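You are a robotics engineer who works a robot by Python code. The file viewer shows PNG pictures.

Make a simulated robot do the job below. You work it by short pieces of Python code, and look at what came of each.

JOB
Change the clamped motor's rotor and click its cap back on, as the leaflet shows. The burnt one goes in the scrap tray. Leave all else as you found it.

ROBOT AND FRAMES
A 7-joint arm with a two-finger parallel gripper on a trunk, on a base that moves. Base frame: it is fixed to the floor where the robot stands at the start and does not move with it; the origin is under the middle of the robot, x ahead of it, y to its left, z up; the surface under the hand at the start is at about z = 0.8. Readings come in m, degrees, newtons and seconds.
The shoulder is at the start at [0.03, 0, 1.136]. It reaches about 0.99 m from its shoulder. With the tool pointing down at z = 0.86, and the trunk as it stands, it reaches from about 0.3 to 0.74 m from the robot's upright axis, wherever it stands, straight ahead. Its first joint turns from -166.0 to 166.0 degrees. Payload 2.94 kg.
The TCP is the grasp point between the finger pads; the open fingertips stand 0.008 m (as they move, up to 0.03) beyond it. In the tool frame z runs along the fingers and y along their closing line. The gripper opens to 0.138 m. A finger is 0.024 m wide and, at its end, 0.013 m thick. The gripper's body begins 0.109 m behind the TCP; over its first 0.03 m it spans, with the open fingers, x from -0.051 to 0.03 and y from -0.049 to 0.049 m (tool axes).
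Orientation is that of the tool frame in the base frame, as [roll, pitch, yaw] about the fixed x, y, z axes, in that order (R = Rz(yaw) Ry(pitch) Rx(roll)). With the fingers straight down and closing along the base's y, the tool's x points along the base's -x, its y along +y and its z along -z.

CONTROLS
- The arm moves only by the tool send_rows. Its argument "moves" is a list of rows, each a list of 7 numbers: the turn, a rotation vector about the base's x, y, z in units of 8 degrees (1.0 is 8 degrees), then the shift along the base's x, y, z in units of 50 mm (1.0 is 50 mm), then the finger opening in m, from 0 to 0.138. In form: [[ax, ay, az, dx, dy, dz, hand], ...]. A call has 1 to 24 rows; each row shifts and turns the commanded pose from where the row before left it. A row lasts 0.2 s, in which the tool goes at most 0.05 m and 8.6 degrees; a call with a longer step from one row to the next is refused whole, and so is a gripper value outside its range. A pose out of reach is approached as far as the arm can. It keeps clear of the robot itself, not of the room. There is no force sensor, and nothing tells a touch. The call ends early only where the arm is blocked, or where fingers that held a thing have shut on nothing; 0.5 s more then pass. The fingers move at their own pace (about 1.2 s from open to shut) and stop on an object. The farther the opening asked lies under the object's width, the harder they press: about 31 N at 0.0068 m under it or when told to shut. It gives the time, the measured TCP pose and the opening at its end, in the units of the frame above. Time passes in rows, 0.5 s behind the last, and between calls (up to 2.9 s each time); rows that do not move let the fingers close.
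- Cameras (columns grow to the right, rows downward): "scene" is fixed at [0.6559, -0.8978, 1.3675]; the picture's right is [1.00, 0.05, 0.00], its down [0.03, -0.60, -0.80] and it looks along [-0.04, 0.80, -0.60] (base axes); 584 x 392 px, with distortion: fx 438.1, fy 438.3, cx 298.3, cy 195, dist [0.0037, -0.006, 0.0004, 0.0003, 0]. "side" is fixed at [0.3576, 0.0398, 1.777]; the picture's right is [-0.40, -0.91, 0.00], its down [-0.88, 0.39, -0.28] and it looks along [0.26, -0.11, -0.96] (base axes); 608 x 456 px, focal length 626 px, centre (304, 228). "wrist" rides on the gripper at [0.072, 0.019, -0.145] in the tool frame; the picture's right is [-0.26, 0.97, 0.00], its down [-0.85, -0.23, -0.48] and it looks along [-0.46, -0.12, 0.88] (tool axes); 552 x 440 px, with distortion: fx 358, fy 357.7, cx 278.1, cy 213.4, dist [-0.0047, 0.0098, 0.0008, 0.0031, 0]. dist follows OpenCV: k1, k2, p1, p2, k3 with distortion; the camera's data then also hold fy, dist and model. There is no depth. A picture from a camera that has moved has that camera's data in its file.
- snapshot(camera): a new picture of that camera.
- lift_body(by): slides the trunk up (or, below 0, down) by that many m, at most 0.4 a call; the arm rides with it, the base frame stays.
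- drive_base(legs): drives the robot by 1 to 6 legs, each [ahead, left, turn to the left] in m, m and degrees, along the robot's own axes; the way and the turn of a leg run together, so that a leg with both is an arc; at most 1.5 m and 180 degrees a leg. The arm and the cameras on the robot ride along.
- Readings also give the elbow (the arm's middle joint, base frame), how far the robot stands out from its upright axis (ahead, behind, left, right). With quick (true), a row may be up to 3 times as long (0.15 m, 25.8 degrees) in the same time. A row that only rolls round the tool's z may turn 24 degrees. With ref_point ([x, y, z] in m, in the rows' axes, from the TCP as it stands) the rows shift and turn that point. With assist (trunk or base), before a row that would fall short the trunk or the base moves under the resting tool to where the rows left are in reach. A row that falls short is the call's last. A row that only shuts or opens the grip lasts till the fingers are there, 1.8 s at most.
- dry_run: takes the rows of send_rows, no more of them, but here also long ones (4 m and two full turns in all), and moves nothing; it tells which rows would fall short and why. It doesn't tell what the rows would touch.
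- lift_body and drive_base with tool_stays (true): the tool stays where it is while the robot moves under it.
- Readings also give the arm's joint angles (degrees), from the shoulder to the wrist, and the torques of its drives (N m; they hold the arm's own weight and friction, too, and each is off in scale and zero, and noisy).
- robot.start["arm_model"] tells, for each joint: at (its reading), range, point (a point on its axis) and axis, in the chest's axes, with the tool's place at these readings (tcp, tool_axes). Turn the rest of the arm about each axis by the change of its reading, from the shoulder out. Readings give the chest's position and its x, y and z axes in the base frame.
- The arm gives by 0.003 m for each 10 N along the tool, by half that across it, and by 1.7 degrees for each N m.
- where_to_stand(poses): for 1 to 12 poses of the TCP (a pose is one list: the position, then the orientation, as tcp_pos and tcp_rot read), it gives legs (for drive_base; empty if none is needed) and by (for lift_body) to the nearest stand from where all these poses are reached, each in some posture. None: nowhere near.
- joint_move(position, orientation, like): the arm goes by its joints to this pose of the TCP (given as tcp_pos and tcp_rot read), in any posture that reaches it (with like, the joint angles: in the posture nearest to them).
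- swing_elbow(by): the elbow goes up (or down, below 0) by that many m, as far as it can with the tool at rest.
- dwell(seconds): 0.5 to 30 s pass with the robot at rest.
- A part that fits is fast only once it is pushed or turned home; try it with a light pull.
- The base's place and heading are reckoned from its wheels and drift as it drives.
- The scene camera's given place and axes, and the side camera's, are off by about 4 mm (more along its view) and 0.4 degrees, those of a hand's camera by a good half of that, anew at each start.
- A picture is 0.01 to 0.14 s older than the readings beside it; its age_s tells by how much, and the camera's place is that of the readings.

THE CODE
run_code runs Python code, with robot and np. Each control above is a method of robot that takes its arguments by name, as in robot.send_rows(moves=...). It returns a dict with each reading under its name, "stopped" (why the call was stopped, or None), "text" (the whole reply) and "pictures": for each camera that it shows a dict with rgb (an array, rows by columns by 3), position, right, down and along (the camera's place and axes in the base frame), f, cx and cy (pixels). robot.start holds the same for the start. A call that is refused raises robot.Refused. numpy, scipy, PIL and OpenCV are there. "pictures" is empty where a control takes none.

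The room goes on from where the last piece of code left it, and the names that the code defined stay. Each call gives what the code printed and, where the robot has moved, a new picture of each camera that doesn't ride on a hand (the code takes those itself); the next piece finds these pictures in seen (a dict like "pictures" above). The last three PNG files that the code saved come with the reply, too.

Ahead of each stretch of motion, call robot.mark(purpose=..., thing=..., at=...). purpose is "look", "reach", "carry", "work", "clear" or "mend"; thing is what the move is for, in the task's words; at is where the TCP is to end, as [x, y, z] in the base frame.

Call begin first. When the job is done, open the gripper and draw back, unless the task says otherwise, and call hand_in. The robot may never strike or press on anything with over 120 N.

Request:
begin()

```text
The code runs in /workdir/runs/start0.
time: 0.0
tcp_pos: [0.4643, -0.2135, 1.0049]
tcp_rot: [-180.0, -0.1, 180.0]
grip_width: 0.138
joint angles: [13.2, 24.9, -16.6, 101.0, 8.4, 55.3, -33.2]
joint torques: [0.26, -19.97, -1.21, -3.97, -0.09, 0.06, 0.05]
elbow: [0.2032, -0.0522, 1.4491]
trunk travel left (down, up): [-0.356, 0.098]
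robot x, y, heading: [0.0015, -0.0008, 0.1]
stands out: [0.516, 0.283, 0.283, 0.308]
chest position: [0.0006, 0.0004, 1.1353]
chest axes: [[1.0, 0.0, 0.0], [0.0, 1.0, 0.0], [0.0, 0.0, 1.0]]
at 0 s; pictures: scene, side
```

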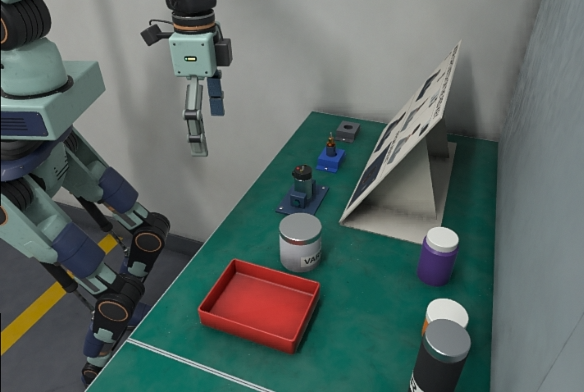

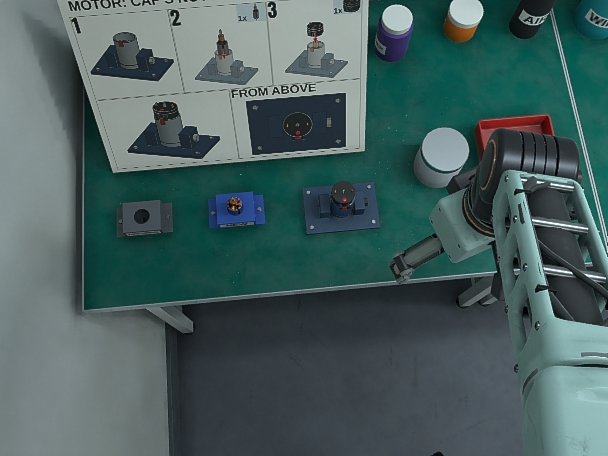

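```python
from PIL import Image
import cv2
print(robot.start.keys())
print(robot.start['arm_model'])
P=robot.start['pictures']
for k,v in P.items():
    print(k,{a:b for a,b in v.items() if a!='rgb'})
def crop(img,box,s,name):
    im=Image.fromarray(np.asarray(img).astype(np.uint8)).crop(box)
    im=im.resize((int(im.width*s),int(im.height*s)),Image.BICUBIC); im.save(name)
crop(P['side']['rgb'],(50,0,390,250),4,'a.png')
crop(P['scene']['rgb'],(250,20,480,260),5,'b.png')
w=robot.snapshot(camera='wrist')
print(w['text'])
W=w['pictures']['wrist']
print({a:b for a,b in W.items() if a!='rgb'})
crop(W['rgb'],(0,0,552,440),2,'c.png')
```

```text
dict_keys(['stopped', 'text', 'time', 'tcp_pos', 'tcp_rot', 'grip_width', 'joint angles', 'joint torques', 'elbow', 'trunk travel left (down, up)', 'robot x, y, heading', 'stands out', 'chest position', 'chest axes', 'pictures', 'arm_model'])
{'at': [13.2, 24.88, -16.61, 101.04, 8.42, 55.28, -33.17], 'range': [[-164.0, 164.0], [-84.0, 118.0], [-147.0, 147.0], [2.0, 147.0], [-164.0, 164.0], [-115.0, 115.0], [-172.0, 172.0]], 'point': [[0.03, 0.0, -0.14], [0.03, 0.0, 0.0], [0.0743, -0.0104, 0.098], [0.2042, -0.0509, 0.3128], [0.3001, -0.1076, 0.2768], [0.4639, -0.2146, 0.1413], [0.4639, -0.2146, 0.0713]], 'axis': [[0.0, 0.0, -1.0], [0.2284, 0.9736, 0.0], [0.4097, -0.0961, 0.9072], [0.4713, 0.8737, -0.1203], [0.6882, -0.4496, -0.5694], [0.5471, 0.8371, 0.0001], [0.0003, 0.0, -1.0]], 'slides': [False, False, False, False, False, False, False], 'tcp': [0.464, -0.2146, -0.1307], 'tool_axes': [[-1.0, -0.0001, -0.0003], [-0.0001, 1.0, 0.0], [0.0003, 0.0, -1.0]]}
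scene {'position': array([ 0.6559, -0.8978,  1.3675]), 'right': array([0.9988, 0.0497, 0.    ]), 'down': array([ 0.0296, -0.5957, -0.8026]), 'along': array([-0.0399,  0.8016, -0.5965]), 'f': 438.1, 'cx': 298.3, 'cy': 195.0, 'fy': 438.3, 'dist': array([ 0.0037, -0.006 ,  0.0004,  0.0003,  0.    ]), 'model': 'radial', 'age_s': 0.044}
wrist {'position': array([ 0.392 , -0.1944,  1.1503]), 'right': array([0.2642, 0.9645, 0.0011]), 'down': array([ 0.8476, -0.2326,  0.4769]), 'along': array([ 0.4602, -0.1251, -0.8789]), 'f': 358.0, 'cx': 278.1, 'cy': 213.4, 'fy': 357.7, 'dist': array([-0.0047,  0.0098,  0.0008,  0.0031,  0.    ]), 'model': 'radial', 'age_s': 0.031}
side {'position': array([0.3576, 0.0398, 1.777 ]), 'right': array([-0.4039, -0.9148,  0.    ]), 'down': array([-0.8771,  0.3872, -0.2841]), 'along': array([ 0.2599, -0.1148, -0.9588]), 'f': 626.4, 'cx': 304.0, 'cy': 228.0, 'age_s': 0.084}
taken
{'position': array([ 0.392 , -0.1944,  1.1503]), 'right': array([0.2642, 0.9645, 0.0011]), 'down': array([ 0.8476, -0.2326,  0.4769]), 'along': array([ 0.4602, -0.1251, -0.8789]), 'f': 358.0, 'cx': 278.1, 'cy': 213.4, 'fy': 357.7, 'dist': array([-0.0047,  0.0098,  0.0008,  0.0031,  0.    ]), 'model': 'radial', 'age_s': 0.031}
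at 0 s; pictures: a.png, b.png, c.png
```

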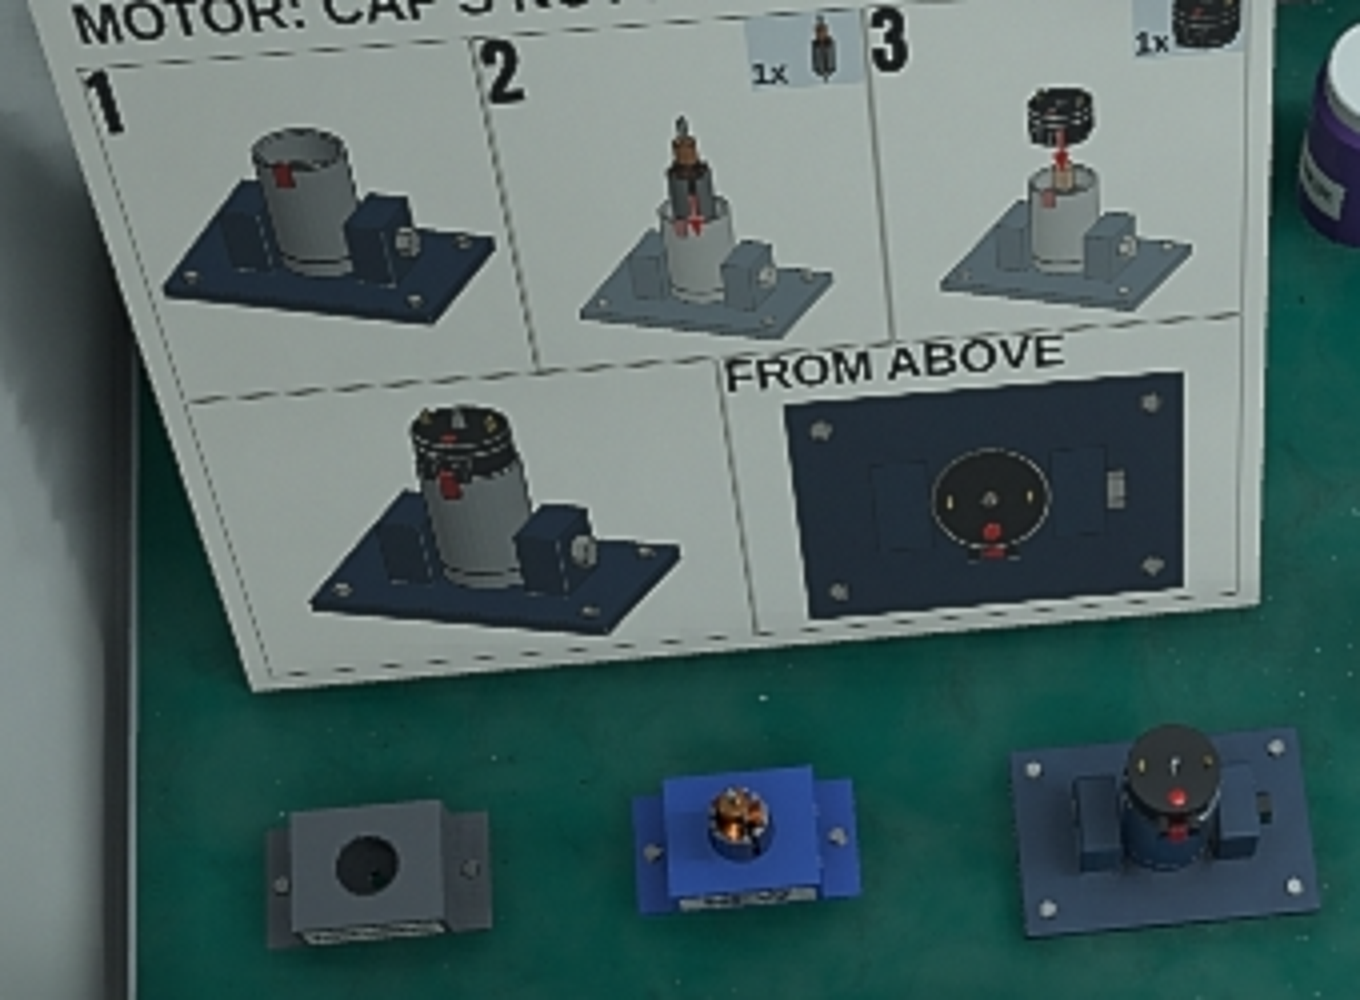

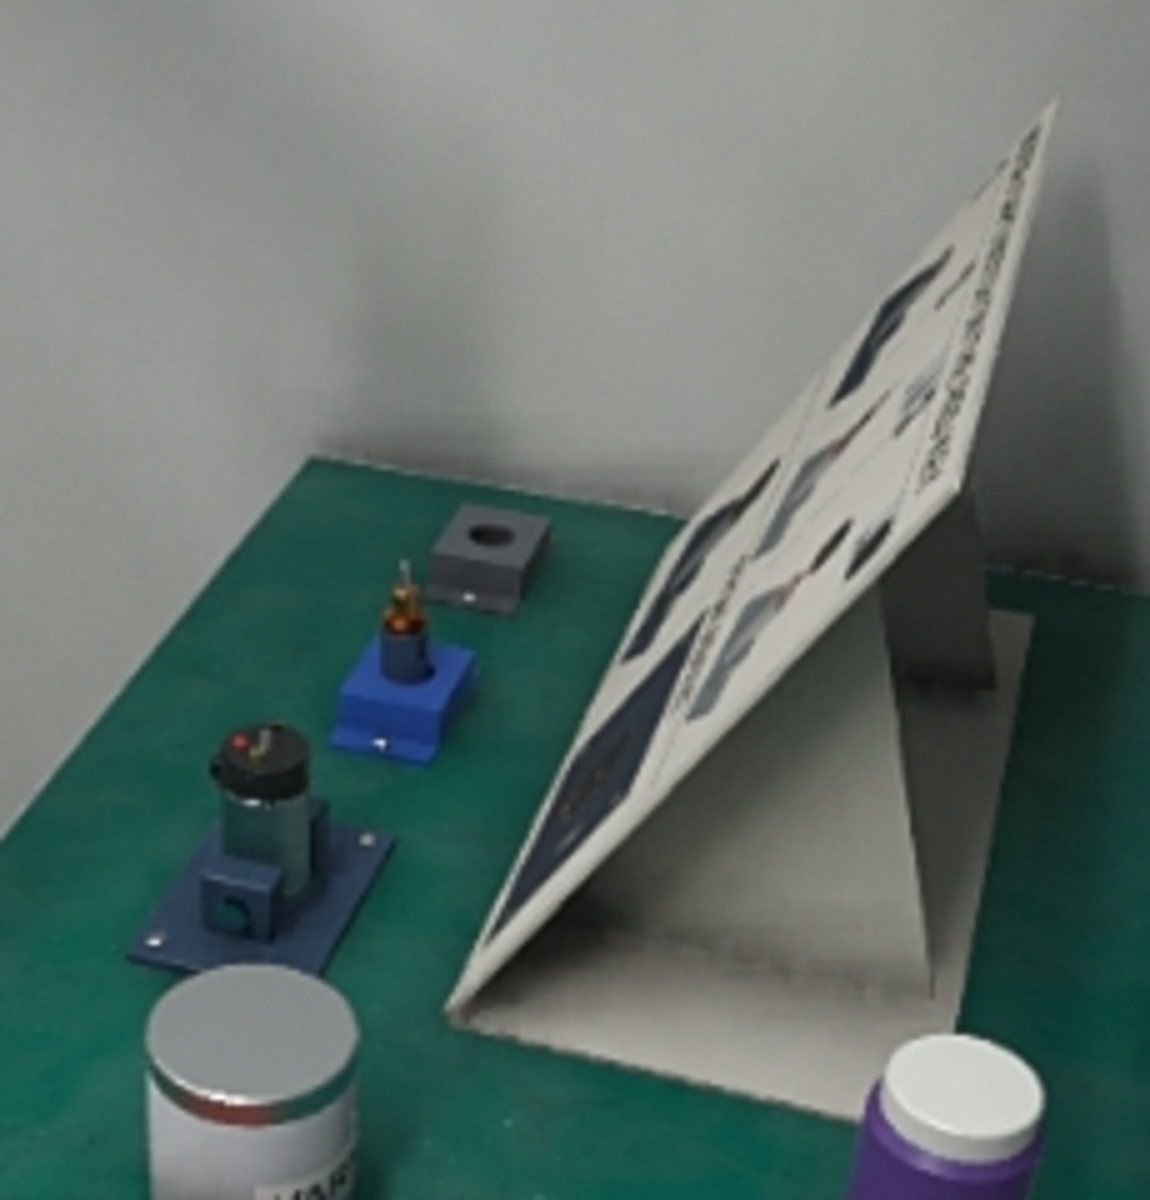

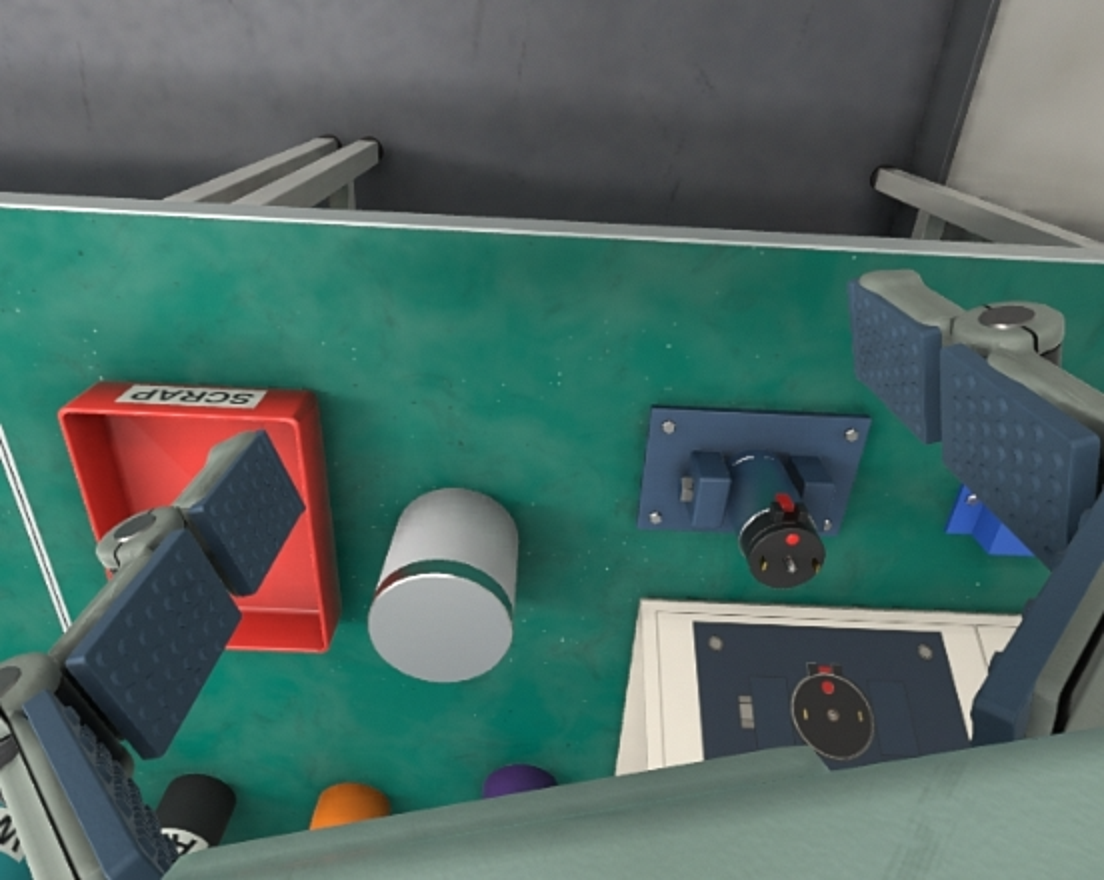

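```python
from scipy.spatial.transform import Rotation as Rot
def Kd(c):
    K=np.array([[c['f'],0,c['cx']],[0,c.get('fy',c['f']),c['cy']],[0,0,1.]])
    d=np.array(c.get('dist',np.zeros(5)),float)
    return K,d
def Rc(c): return np.array([c['right'],c['down'],c['along']],float)
def ray(c,uv):
    K,d=Kd(c)
    p=cv2.undistortPoints(np.array([[uv]],float),K,d)[0,0]
    v=Rc(c).T@np.array([p[0],p[1],1]); return np.array(c['position'],float),v/np.linalg.norm(v)
def proj(c,X):
    K,d=Kd(c); X=np.atleast_2d(np.array(X,float))
    Y=(X-c['position'])@Rc(c).T
    return cv2.projectPoints(Y,np.zeros(3),np.zeros(3),K,d)[0][:,0]
def onz(c,uv,z):
    o,v=ray(c,uv); return o+v*(z-o[2])/v[2]
def tri(obs):
    A=np.zeros((3,3));b=np.zeros(3)
    for c,uv in obs:
        o,v=ray(c,uv); M=np.eye(3)-np.outer(v,v); A+=M;b+=M@o
    X=np.linalg.solve(A,b)
    return X,[np.round(proj(c,X)[0]-uv,1) for c,uv in obs]
np.set_printoptions(precision=4,suppress=True)
S0,D0,W0=P['scene'],P['side'],W
def A(x,y): return (50+(x+.5)/4-.5,(y+.5)/4-.5)
def B(x,y): return (250+(x+.5)/5-.5,20+(y+.5)/5-.5)
def C(x,y): return ((x+.5)/2-.5,(y+.5)/2-.5)
print('red dot',tri([(D0,A(1178,797)),(S0,B(240,742)),(W0,C(792,539))]))
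print('shaft',tri([(D0,A(1175,762)),(S0,B(266,732)),(W0,C(793,569))]))
print('bolt near right',tri([(D0,A(1294,886)),(S0,B(155,941)),(W0,C(669,427))]))
print('bolt far left',tri([(D0,A(1033,769)),(S0,B(367,840)),(W0,C(827,525))]))
print('bolt near left',tri([(D0,A(1048,908)),(W0,C(851,435))]))
print('bolt far right',tri([(D0,A(1276,747)),(W0,C(656,518))]))
print('new rotor tip',tri([(D0,A(733,793)),(S0,B(406,563))]))
print('blue bolt',tri([(D0,A(838,835)),(S0,B(381,743)),(W0,C(973,499))]))
print('grey hole',tri([(D0,A(367,864)),(S0,B(491,535))]))
print('grey bolt',tri([(D0,A(470,868)),(S0,B(470,597))]))
print('leaflet corner',tri([(D0,A(1259,603)),(S0,B(446,1015)),(W0,C(641,600))]))
# rectify title
src=np.float32([B(1057,98),B(962,490),B(446,1015),B(665,548)])
dst=np.float32([[50,50],[1250,50],[1250,850],[50,850]])
H=cv2.getPerspectiveTransform(src,dst)
Image.fromarray(cv2.warpPerspective(np.asarray(S0['rgb']).astype(np.uint8),H,(1300,900),flags=cv2.INTER_CUBIC)).save('a.png')
crop(D0['rgb'],(100,170,400,250),5,'b.png')
crop(W0['rgb'],(310,190,450,390),6,'c.png')
```

```text
red dot (array([ 0.619 , -0.1429,  0.8773]), [array([ 0.4, -0.1]), array([ 1., -1.]), array([-1.5, -2.6])])
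shaft (array([ 0.6299, -0.1461,  0.8849]), [array([ 0.4, -0.1]), array([ 1.1, -1.1]), array([-1.8, -2.8])])
bolt near right (array([ 0.5862, -0.1847,  0.8045]), [array([ 0.5, -0. ]), array([ 1.3, -0.8]), array([-1.1, -2.2])])
bolt far left (array([ 0.6743, -0.1082,  0.8055]), [array([0.7, 0.2]), array([ 1.4, -1.1]), array([-1.3, -2.3])])
bolt near left (array([ 0.6181, -0.089 ,  0.8074]), [array([ 0.2, -0.4]), array([ 0.3, -0.5])])
bolt far right (array([ 0.6423, -0.2025,  0.8105]), [array([ 0.3, -0.4]), array([ 0.5, -0.5])])
new rotor tip (array([0.6877, 0.0115, 0.8765]), [array([0.5, 0.7]), array([ 0.5, -0.2])])
blue bolt (array([ 0.6809, -0.0241,  0.802 ]), [array([0.8, 0.5]), array([ 1.4, -1.1]), array([-1.2, -2.1])])
grey hole (array([0.7387, 0.155 , 0.8178]), [array([1.1, 1.7]), array([ 1.1, -0.4])])
grey bolt (array([0.7274, 0.1193, 0.7998]), [array([1. , 1.6]), array([ 1.1, -0.4])])
leaflet corner (array([ 0.705 , -0.2254,  0.8036]), [array([ 0.4, -0.1]), array([ 0.9, -0.7]), array([-0.6, -1.6])])
at 0 s; pictures: a.png, b.png, c.png
```

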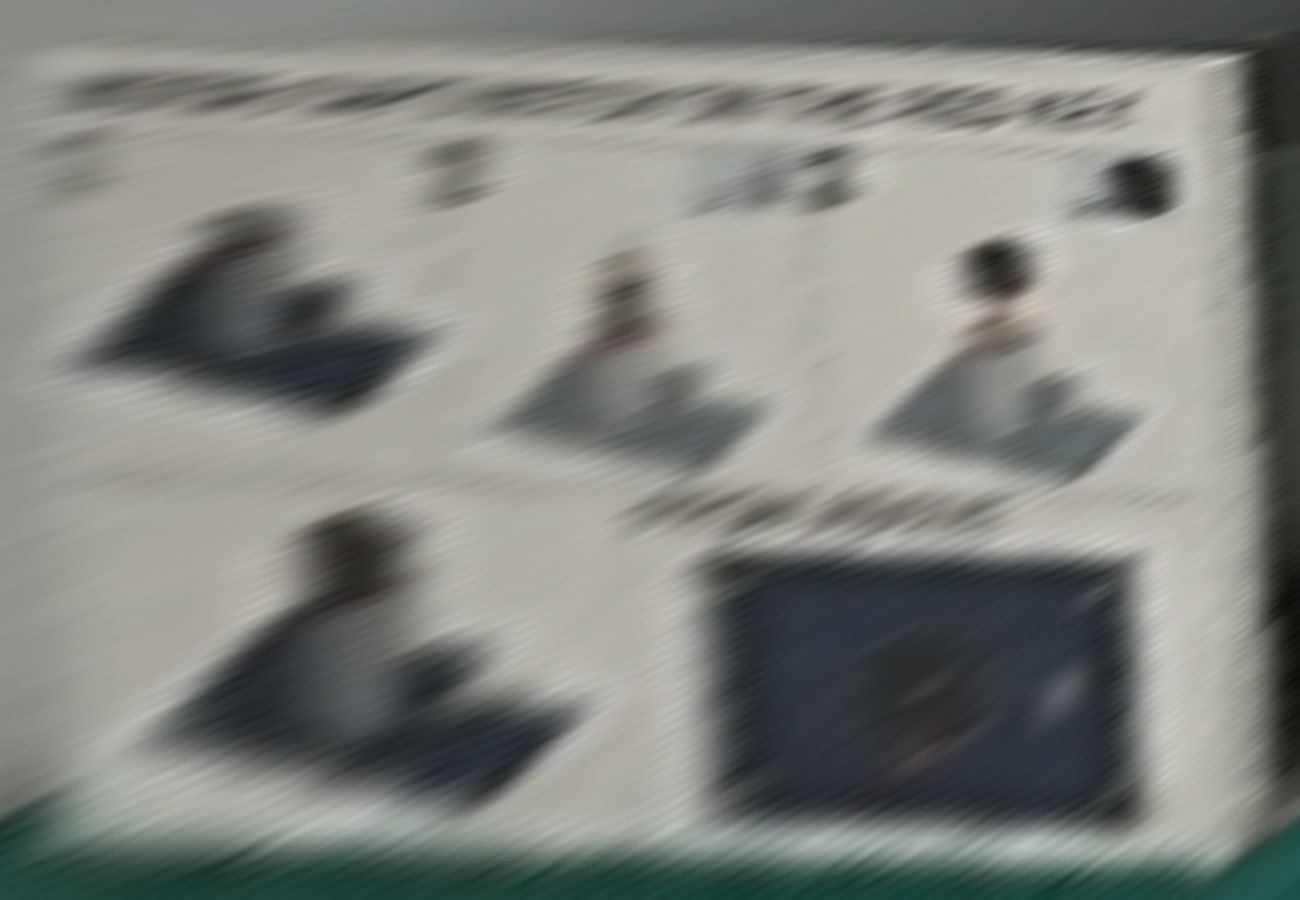

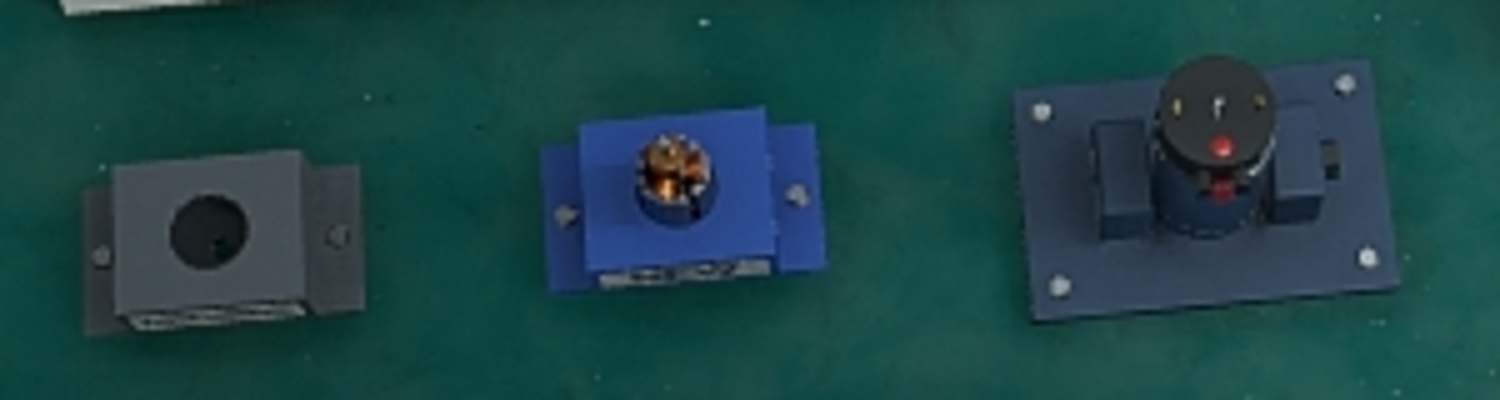

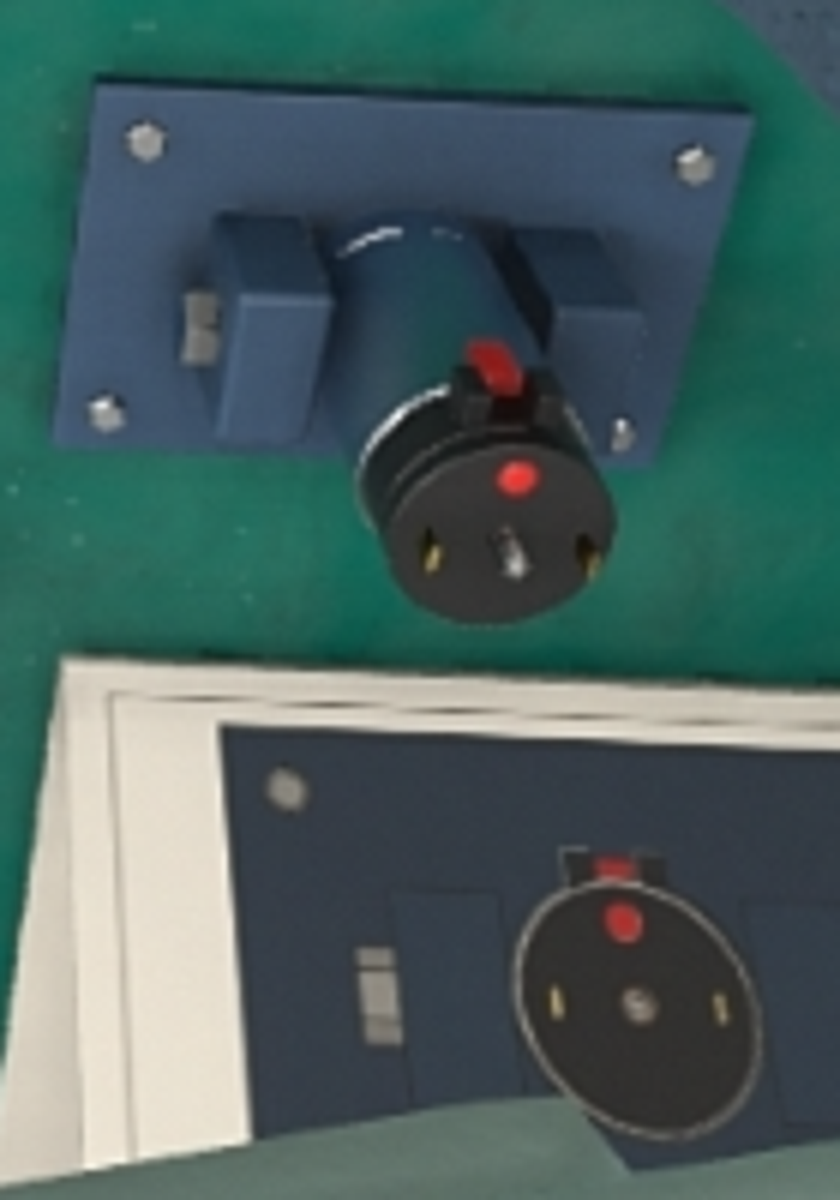

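```python
print('tray corners',[tri([(S0,s),(W0,C(*w_))]) for s,w_ in [((233,260),(312,394)),((321,283),(328,648)),((199,309),(60,412))]])
print('edge',onz(D0,(85,310),0.8),onz(D0,(390,282),0.8),onz(W0,C(0,205),0.8),onz(W0,C(1100,262),0.8))
print('tin top',tri([(S0,B(252,1035)),(W0,C(441,627)),(D0,(445,150))]))
yaw=161.6
poses=[[0.63,-0.146,0.89,180,0,yaw],[0.63,-0.146,0.99,180,0,yaw],[0.688,0.0115,0.88,180,0,yaw],[0.739,0.155,0.85,180,0,yaw],[0.739,0.155,0.96,180,0,yaw],[0.56,-0.44,0.86,180,0,yaw]]
print(robot.where_to_stand(poses=poses)['text'])
ims=[np.asarray(robot.snapshot(camera='side')['pictures']['side']['rgb']).astype(float) for i in range(8)]
Dav=np.mean(ims,0)
def rect(img,src,size):
    dst=np.float32([[0,0],[size[0],0],[size[0],size[1]],[0,size[1]]])
    return cv2.warpPerspective(img.astype(np.uint8),cv2.getPerspectiveTransform(np.float32(src),dst),size,flags=cv2.INTER_CUBIC)
def E(x,y): return (100+(x+.5)/5-.5,170+(y+.5)/5-.5)
a=rect(Dav,[E(115,315),E(305,298),E(312,318),E(125,335)],(600,200))
b=rect(Dav,[E(588,270),E(776,254),E(780,277),E(592,293)],(600,200))
Image.fromarray(np.vstack([a,b])).save('a.png')
crop(Dav,(180,0,370,95),8,'b.png')
Sav=np.mean([np.asarray(robot.snapshot(camera='scene')['pictures']['scene']['rgb']).astype(float) for i in range(8)],0)
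crop(Sav,(270,115,370,220),10,'c.png')
```

```text
tray corners [(array([ 0.5139, -0.3575,  0.8194]), [array([-0.5,  0.2]), array([0.5, 0.6])]), (array([ 0.6686, -0.4142,  0.8325]), [array([ 0.1, -0. ]), array([-0.1, -0.1])]), (array([ 0.484 , -0.4765,  0.8336]), [array([-0.4,  0.1]), array([0.4, 0.3])])]
edge [0.6384 0.2906 0.8   ] [ 0.4856 -0.1659  0.8   ] [ 0.3881 -0.4693  0.8   ] [0.5565 0.0378 0.8   ]
tin top (array([ 0.6312, -0.3224,  0.8733]), [array([ 0.6, -0.8]), array([-0.6, -2.7]), array([ 0.2, -1. ])])
legs: [[0.225, 0.0, 0.0]]
by: 0.0
at 0 s; pictures: scene, side, a.png, b.png, c.png
```

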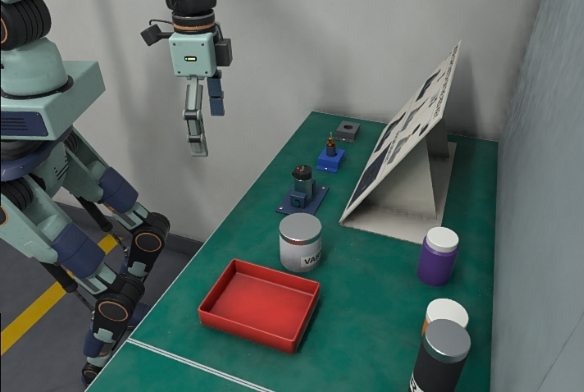

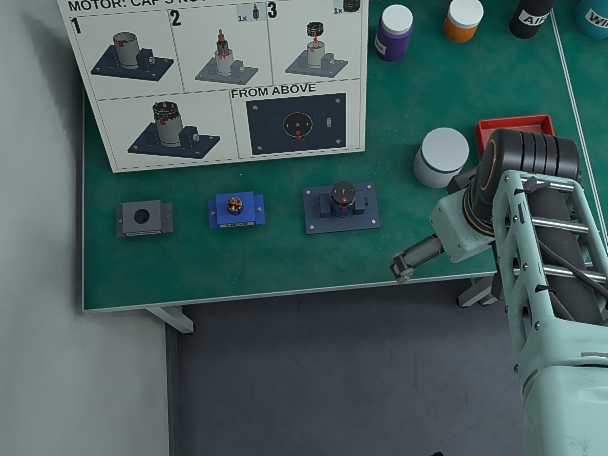

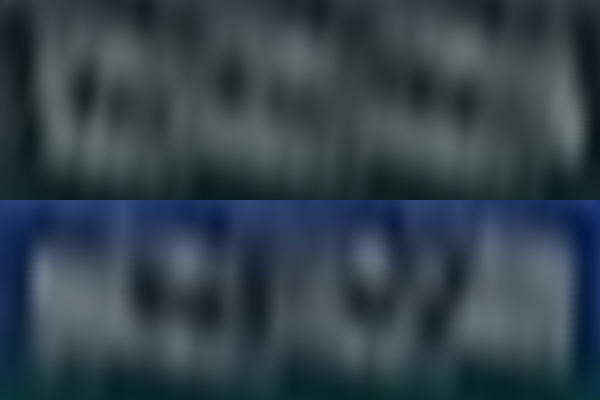

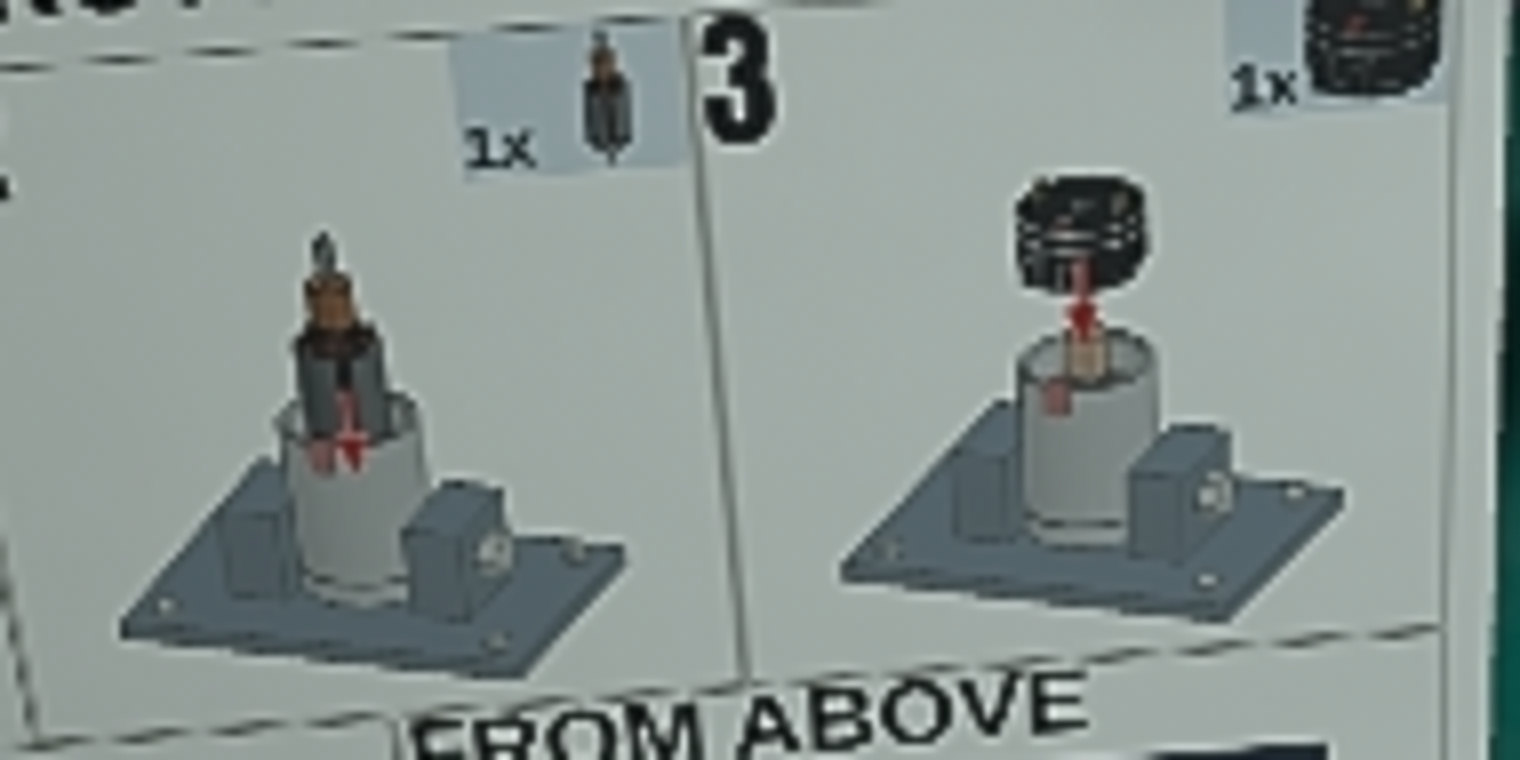

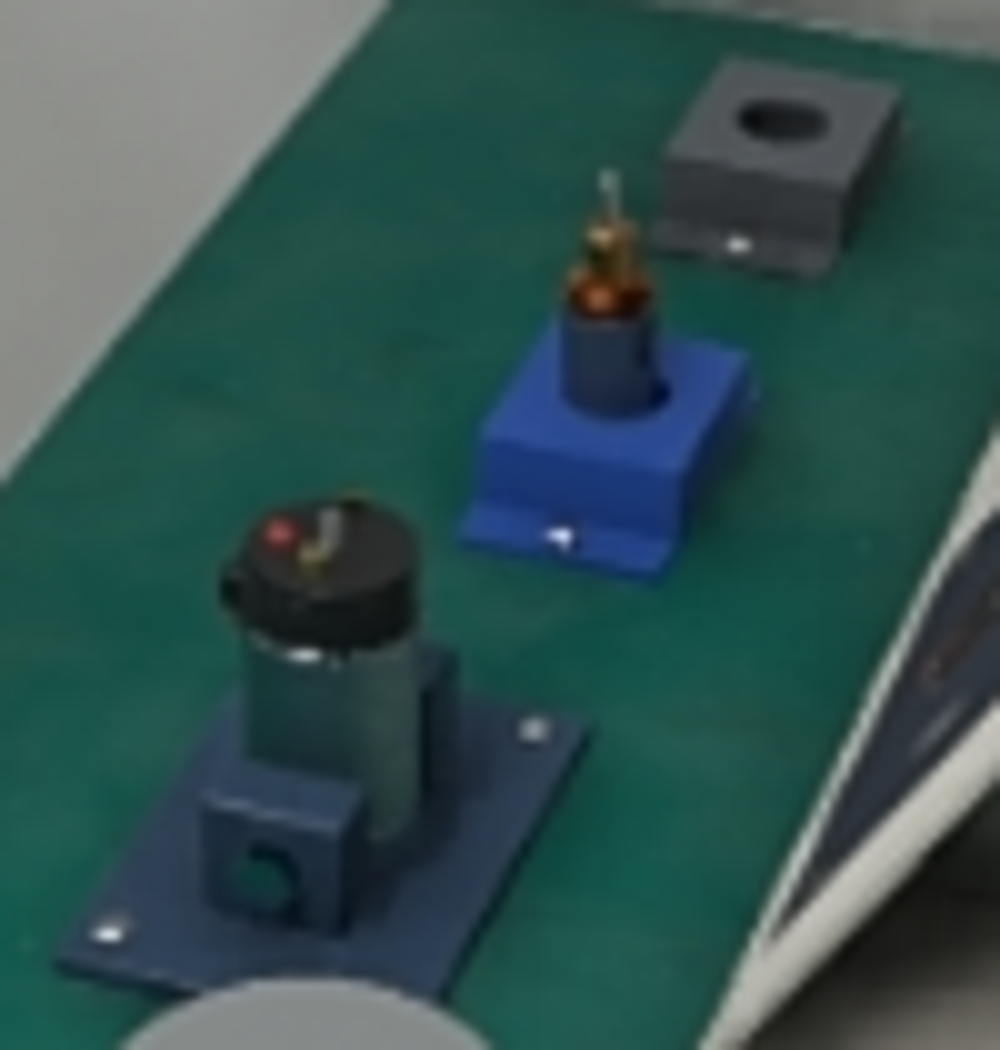

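```python
def Rm(rpy): return Rot.from_euler('xyz',rpy,degrees=True)
p0=np.array(robot.start['tcp_pos']); R0=Rm(robot.start['tcp_rot'])
rows=[];p=p0;R=R0
for q in [poses[1],poses[0],poses[4],poses[3],poses[2],[0.59,-0.445,0.88,180,0,yaw]]:
    t=np.array(q[:3])-[0.09,0,0];Rt=Rm(q[3:])
    rows.append(list((Rt*R.inv()).as_rotvec(degrees=True)/8)+list((t-p)/.05)+[0.06]);p=t;R=Rt
print(robot.dry_run(moves=[[float(x) for x in r] for r in rows])['text'])
```

```text
every row is in reach
at 0 s; pictures: scene, side
```

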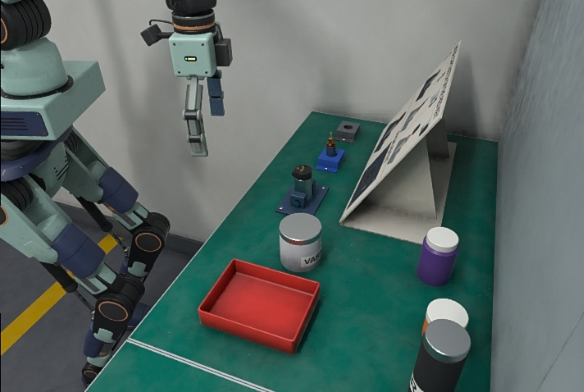

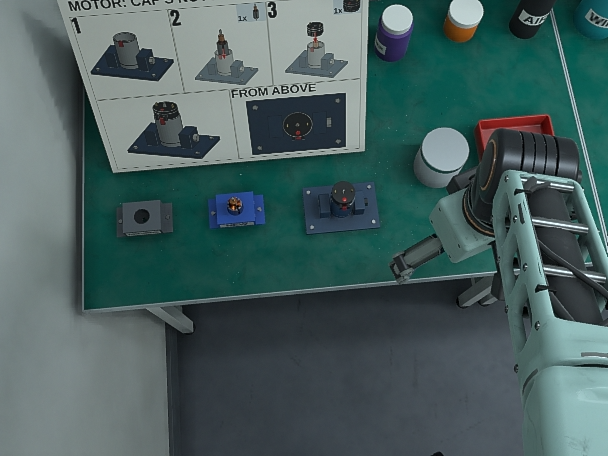

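```python
LOG={}
def shot(name,cam='wrist',n=6):
    rs=[robot.snapshot(camera=cam) for i in range(n)]
    c=dict(rs[-1]['pictures'][cam]); c['rgb']=np.mean([np.asarray(r['pictures'][cam]['rgb']).astype(float) for r in rs],0)
    LOG[name]=c; return c
robot.mark(purpose='reach',thing="motor's cap",at=[0.554,-0.2135,1.005])
r=robot.drive_base(legs=[[0.09,0,0]])
print(r['text'])
W1=shot('W1'); W1['r']=r
crop(W1['rgb'],(0,0,552,440),2,'c.png')
```

```text
time: 1.4
tcp_pos: [0.5541, -0.2167, 1.0049]
tcp_rot: [180.0, 0.1, 179.8]
grip_width: 0.138
joint angles: [13.2, 24.9, -16.6, 101.0, 8.4, 55.3, -33.2]
joint torques: [0.26, -19.86, -0.92, -4.1, 0.0, 0.09, 0.1]
elbow: [0.2948, -0.0502, 1.449]
trunk travel left (down, up): [-0.356, 0.098]
robot x, y, heading: [0.0895, 0.0008, -0.3]
stands out: [0.516, 0.283, 0.283, 0.308]
chest position: [0.0904, -0.0007, 1.1354]
chest axes: [[1.0, -0.0032, -0.0002], [0.0032, 1.0, 0.0], [0.0002, 0.0, 1.0]]
at 1 s; pictures: scene, side, c.png
```

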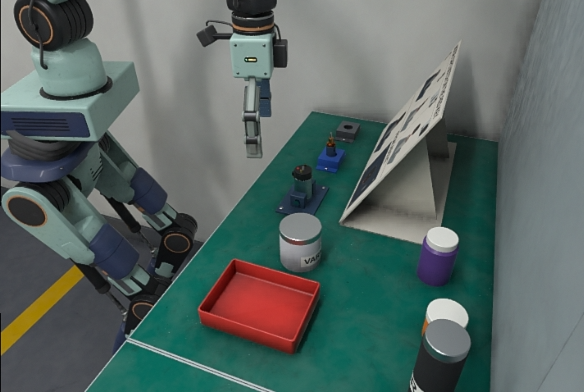

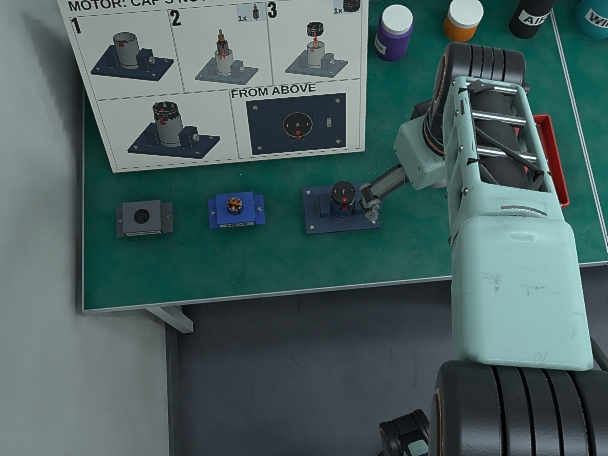

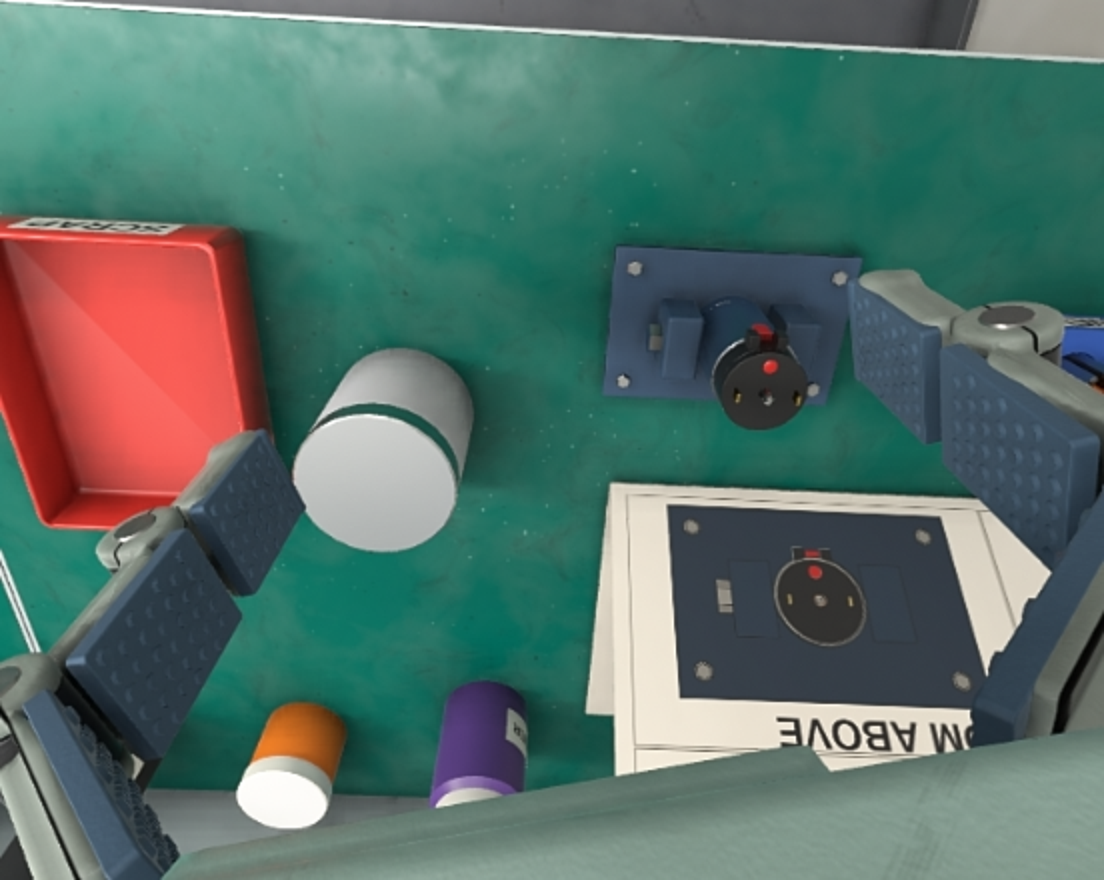

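```python
from scipy.interpolate import PchipInterpolator
cmd={'p':np.array(r['tcp_pos']),'R':Rm(r['tcp_rot']),'g':0.138}
last=r
def plan(pts,rpy=None,g=None,step=0.03,n=None,gfrac=0.0,ease=True):
    # smooth path through a Bezier with control points pts (last = goal)
    pts=[cmd['p']]+[np.array(q,float) for q in pts]
    from math import comb
    m=len(pts)-1; ts=np.linspace(0,1,400)
    cur=sum(comb(m,i)*((1-ts)**(m-i)*ts**i)[:,None]*pts[i] for i in range(m+1))
    s=np.r_[0,np.cumsum(np.linalg.norm(np.diff(cur,axis=0),axis=1))];L=s[-1]
    Rt=cmd['R'] if rpy is None else Rm(rpy)
    rv=(Rt*cmd['R'].inv()).as_rotvec(degrees=True)
    k=1.5 if ease else 1.0
    if n is None: n=int(min(24,max(1,np.ceil(k*L/step),np.ceil(k*np.linalg.norm(rv)/6))))
    u=np.linspace(0,1,n+1)
    if ease: u=3*u**2-2*u**3
    Q=np.array([np.interp(u*L,s,cur[:,i]) for i in range(3)]).T if L>1e-9 else np.tile(pts[0],(n+1,1))
    g=cmd['g'] if g is None else g
    rows=[[float(x) for x in list(rv*(u[i+1]-u[i])/8)+list((Q[i+1]-Q[i])/.05)+[g if u[i+1]>=gfrac else cmd['g']]] for i in range(n)]
    return rows,pts[-1],Rt,g
def go(pts,rpy=None,g=None,**k):
    global last
    rows,p,R,g=plan(pts,rpy,g,**k)
    r=robot.send_rows(moves=rows)
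    cmd.update(p=p,R=R,g=g); last=r; rep(r); return r
def rep(r):
    print('t',r['time'],'stopped',r['stopped'],'cmd',cmd['p'],'tcp',r['tcp_pos'],r['tcp_rot'],'grip',r['grip_width'],'\n  q',r['joint angles'],'tau',r['joint torques'],'chest',r['chest position'])
def grip(g,n=1):
    global last
    r=robot.send_rows(moves=[[0,0,0,0,0,0,g]]*n); cmd['g']=g; last=r; rep(r); return r
def wshot(name,box=(0,0,552,440),s=2,fn='c.png'):
    c=shot(name); c['r']={k:v for k,v in last.items() if k!='pictures'}; c['cmd']=dict(cmd); crop(c['rgb'],box,s,fn); return c
robot.mark(purpose='reach',thing="motor's cap",at=[0.629,-0.147,0.955])
go([[0.61,-0.165,1.0],[0.629,-0.147,0.955]],[180,0,yaw],0.06)
W2=wshot('W2')
print({a:b for a,b in W2.items() if a not in('rgb','r')})
S2=shot('S2','scene');crop(S2['rgb'],(250,60,370,220),7,'b.png')
```

```text
t 3.0 stopped None cmd [ 0.629 -0.147  0.955] tcp [0.6304, -0.1474, 0.9551] [-179.7, -0.4, 161.6] grip 0.0597 
  q [3.3, 35.6, -17.4, 92.9, 12.1, 53.6, -6.7] tau [0.81, -23.28, -1.57, -4.06, 0.06, 0.04, 0.0] chest [0.0907, -0.0007, 1.1354]
{'position': array([ 0.5667, -0.1072,  1.0998]), 'right': array([ 0.5532,  0.833 , -0.0057]), 'down': array([ 0.7354, -0.4851,  0.4732]), 'along': array([ 0.3914, -0.266 , -0.8809]), 'f': 358.0, 'cx': 278.1, 'cy': 213.4, 'fy': 357.7, 'dist': array([-0.0047,  0.0098,  0.0008,  0.0031,  0.    ]), 'model': 'radial', 'age_s': 0.044, 'cmd': {'p': array([ 0.629, -0.147,  0.955]), 'R': Rotation.from_matrix(array([[-0.9489,  0.3156,  0.    ],
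                            [ 0.3156,  0.9489,  0.    ],
                            [ 0.    ,  0.    , -1.    ]])), 'g': 0.06}}
at 3 s; pictures: scene, side, c.png, b.png
```

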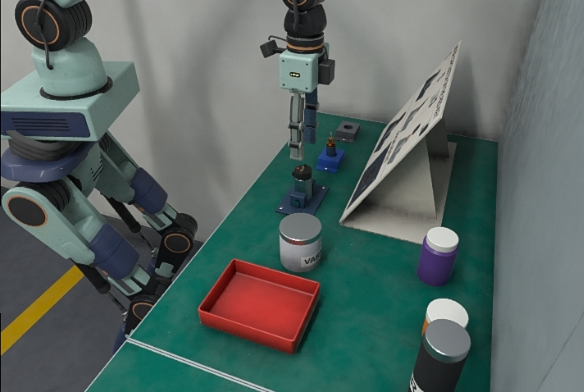

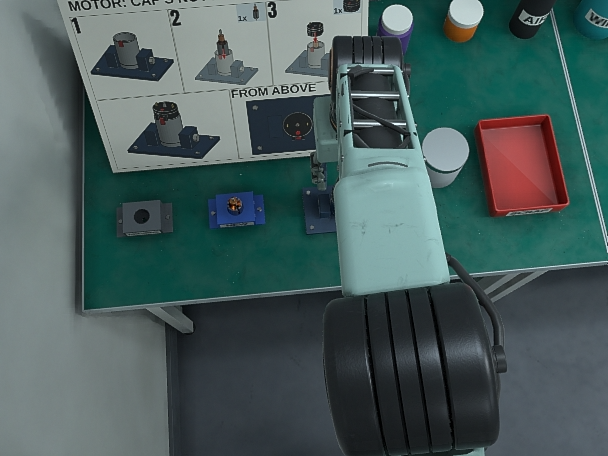

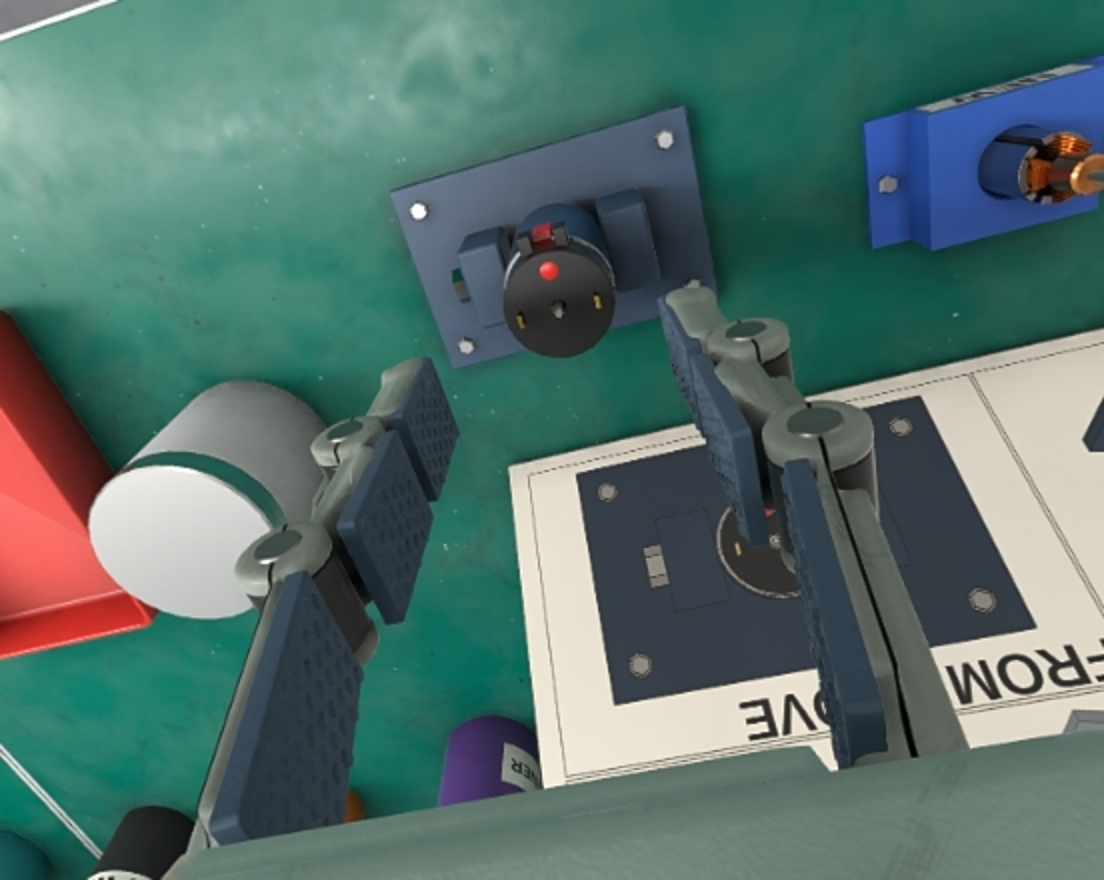

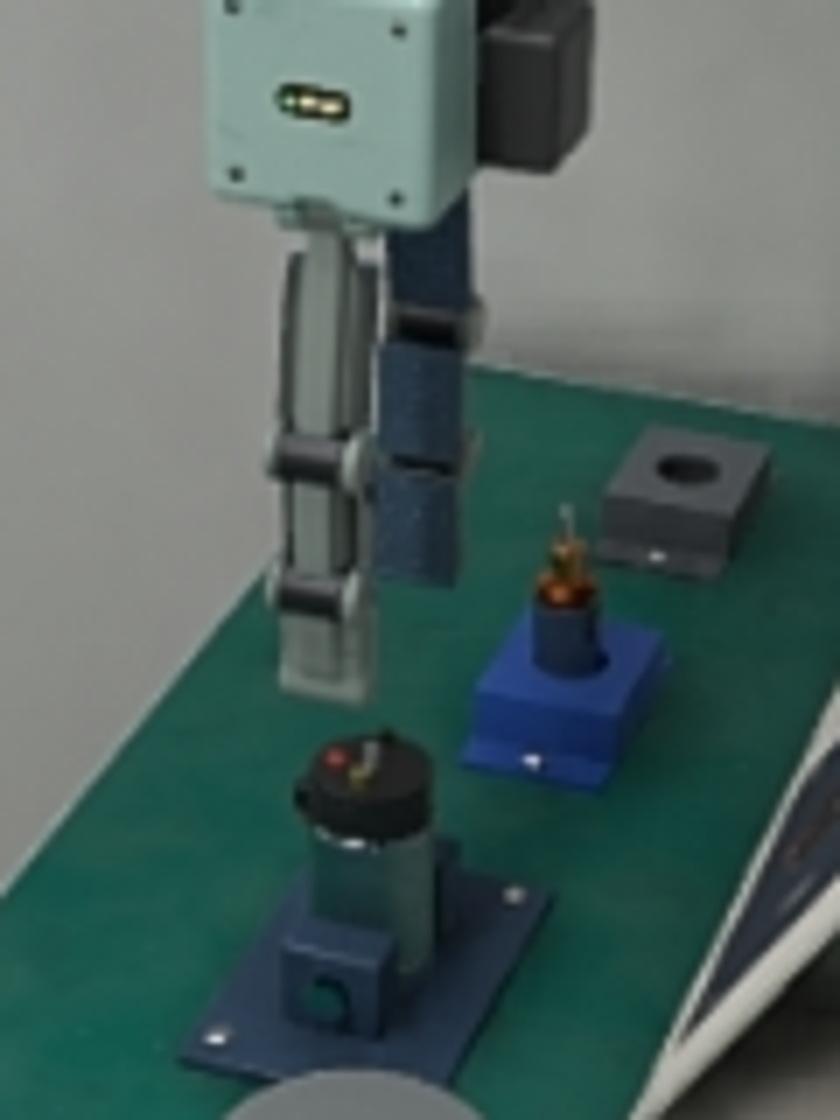

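```python
W0['r']={k:v for k,v in robot.start.items() if k!='pictures'}
for c in (W0,W1,W2):
    Rt=Rm(c['r']['tcp_rot']).as_matrix()
    print(Rt.T@(c['position']-c['r']['tcp_pos']), (Rc(c)@Rt).ravel())
from PIL import ImageDraw
def gcrop(img,box,s,name,pts=None,lines=None,gain=1.0,gamma=1.0,tick=10):
    a=np.clip(255*(np.clip(np.asarray(img,float)*gain,0,255)/255)**gamma,0,255)
    im=Image.fromarray(a.astype(np.uint8)).crop(box)
    im=im.resize((int(im.width*s),int(im.height*s)),Image.BICUBIC); d=ImageDraw.Draw(im)
    f=lambda u,v:((u-box[0]+.5)*s,(v-box[1]+.5)*s)
    for u in range(-(-box[0]//tick)*tick,box[2],tick):
        x=f(u,0)[0]; d.line([(x,0),(x,8)],fill='yellow'); d.text((x+2,8),str(u),fill='yellow')
    for v in range(-(-box[1]//tick)*tick,box[3],tick):
        y=f(0,v)[1]; d.line([(0,y),(8,y)],fill='yellow'); d.text((10,y-5),str(v),fill='yellow')
    if pts is not None:
        for u,v in pts:
            x,y=f(u,v); d.ellipse([x-2,y-2,x+2,y+2],fill='magenta')
    if lines is not None:
        for l in lines: d.line([f(*q) for q in l],fill='cyan')
    im.save(name); return im
gcrop(W2['rgb'],(170,40,390,260),6,'a.png',gamma=0.7)
gcrop(S2['rgb'],(280,110,350,205),14,'b.png',gamma=0.7)
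```

```text
[ 0.0726  0.0191 -0.1453] [-0.2642  0.9645 -0.0016 -0.8468 -0.2326 -0.4784 -0.4617 -0.1251  0.8781]
[ 0.0722  0.0195 -0.1449] [-0.2616  0.9651  0.0015 -0.8503 -0.2298 -0.4734 -0.4566 -0.1251  0.8808]
[ 0.0741  0.0173 -0.1443] [-0.262   0.965  -0.0012 -0.8476 -0.2307 -0.4779 -0.4615 -0.1243  0.8784]
at 3 s; pictures: a.png, b.png
```

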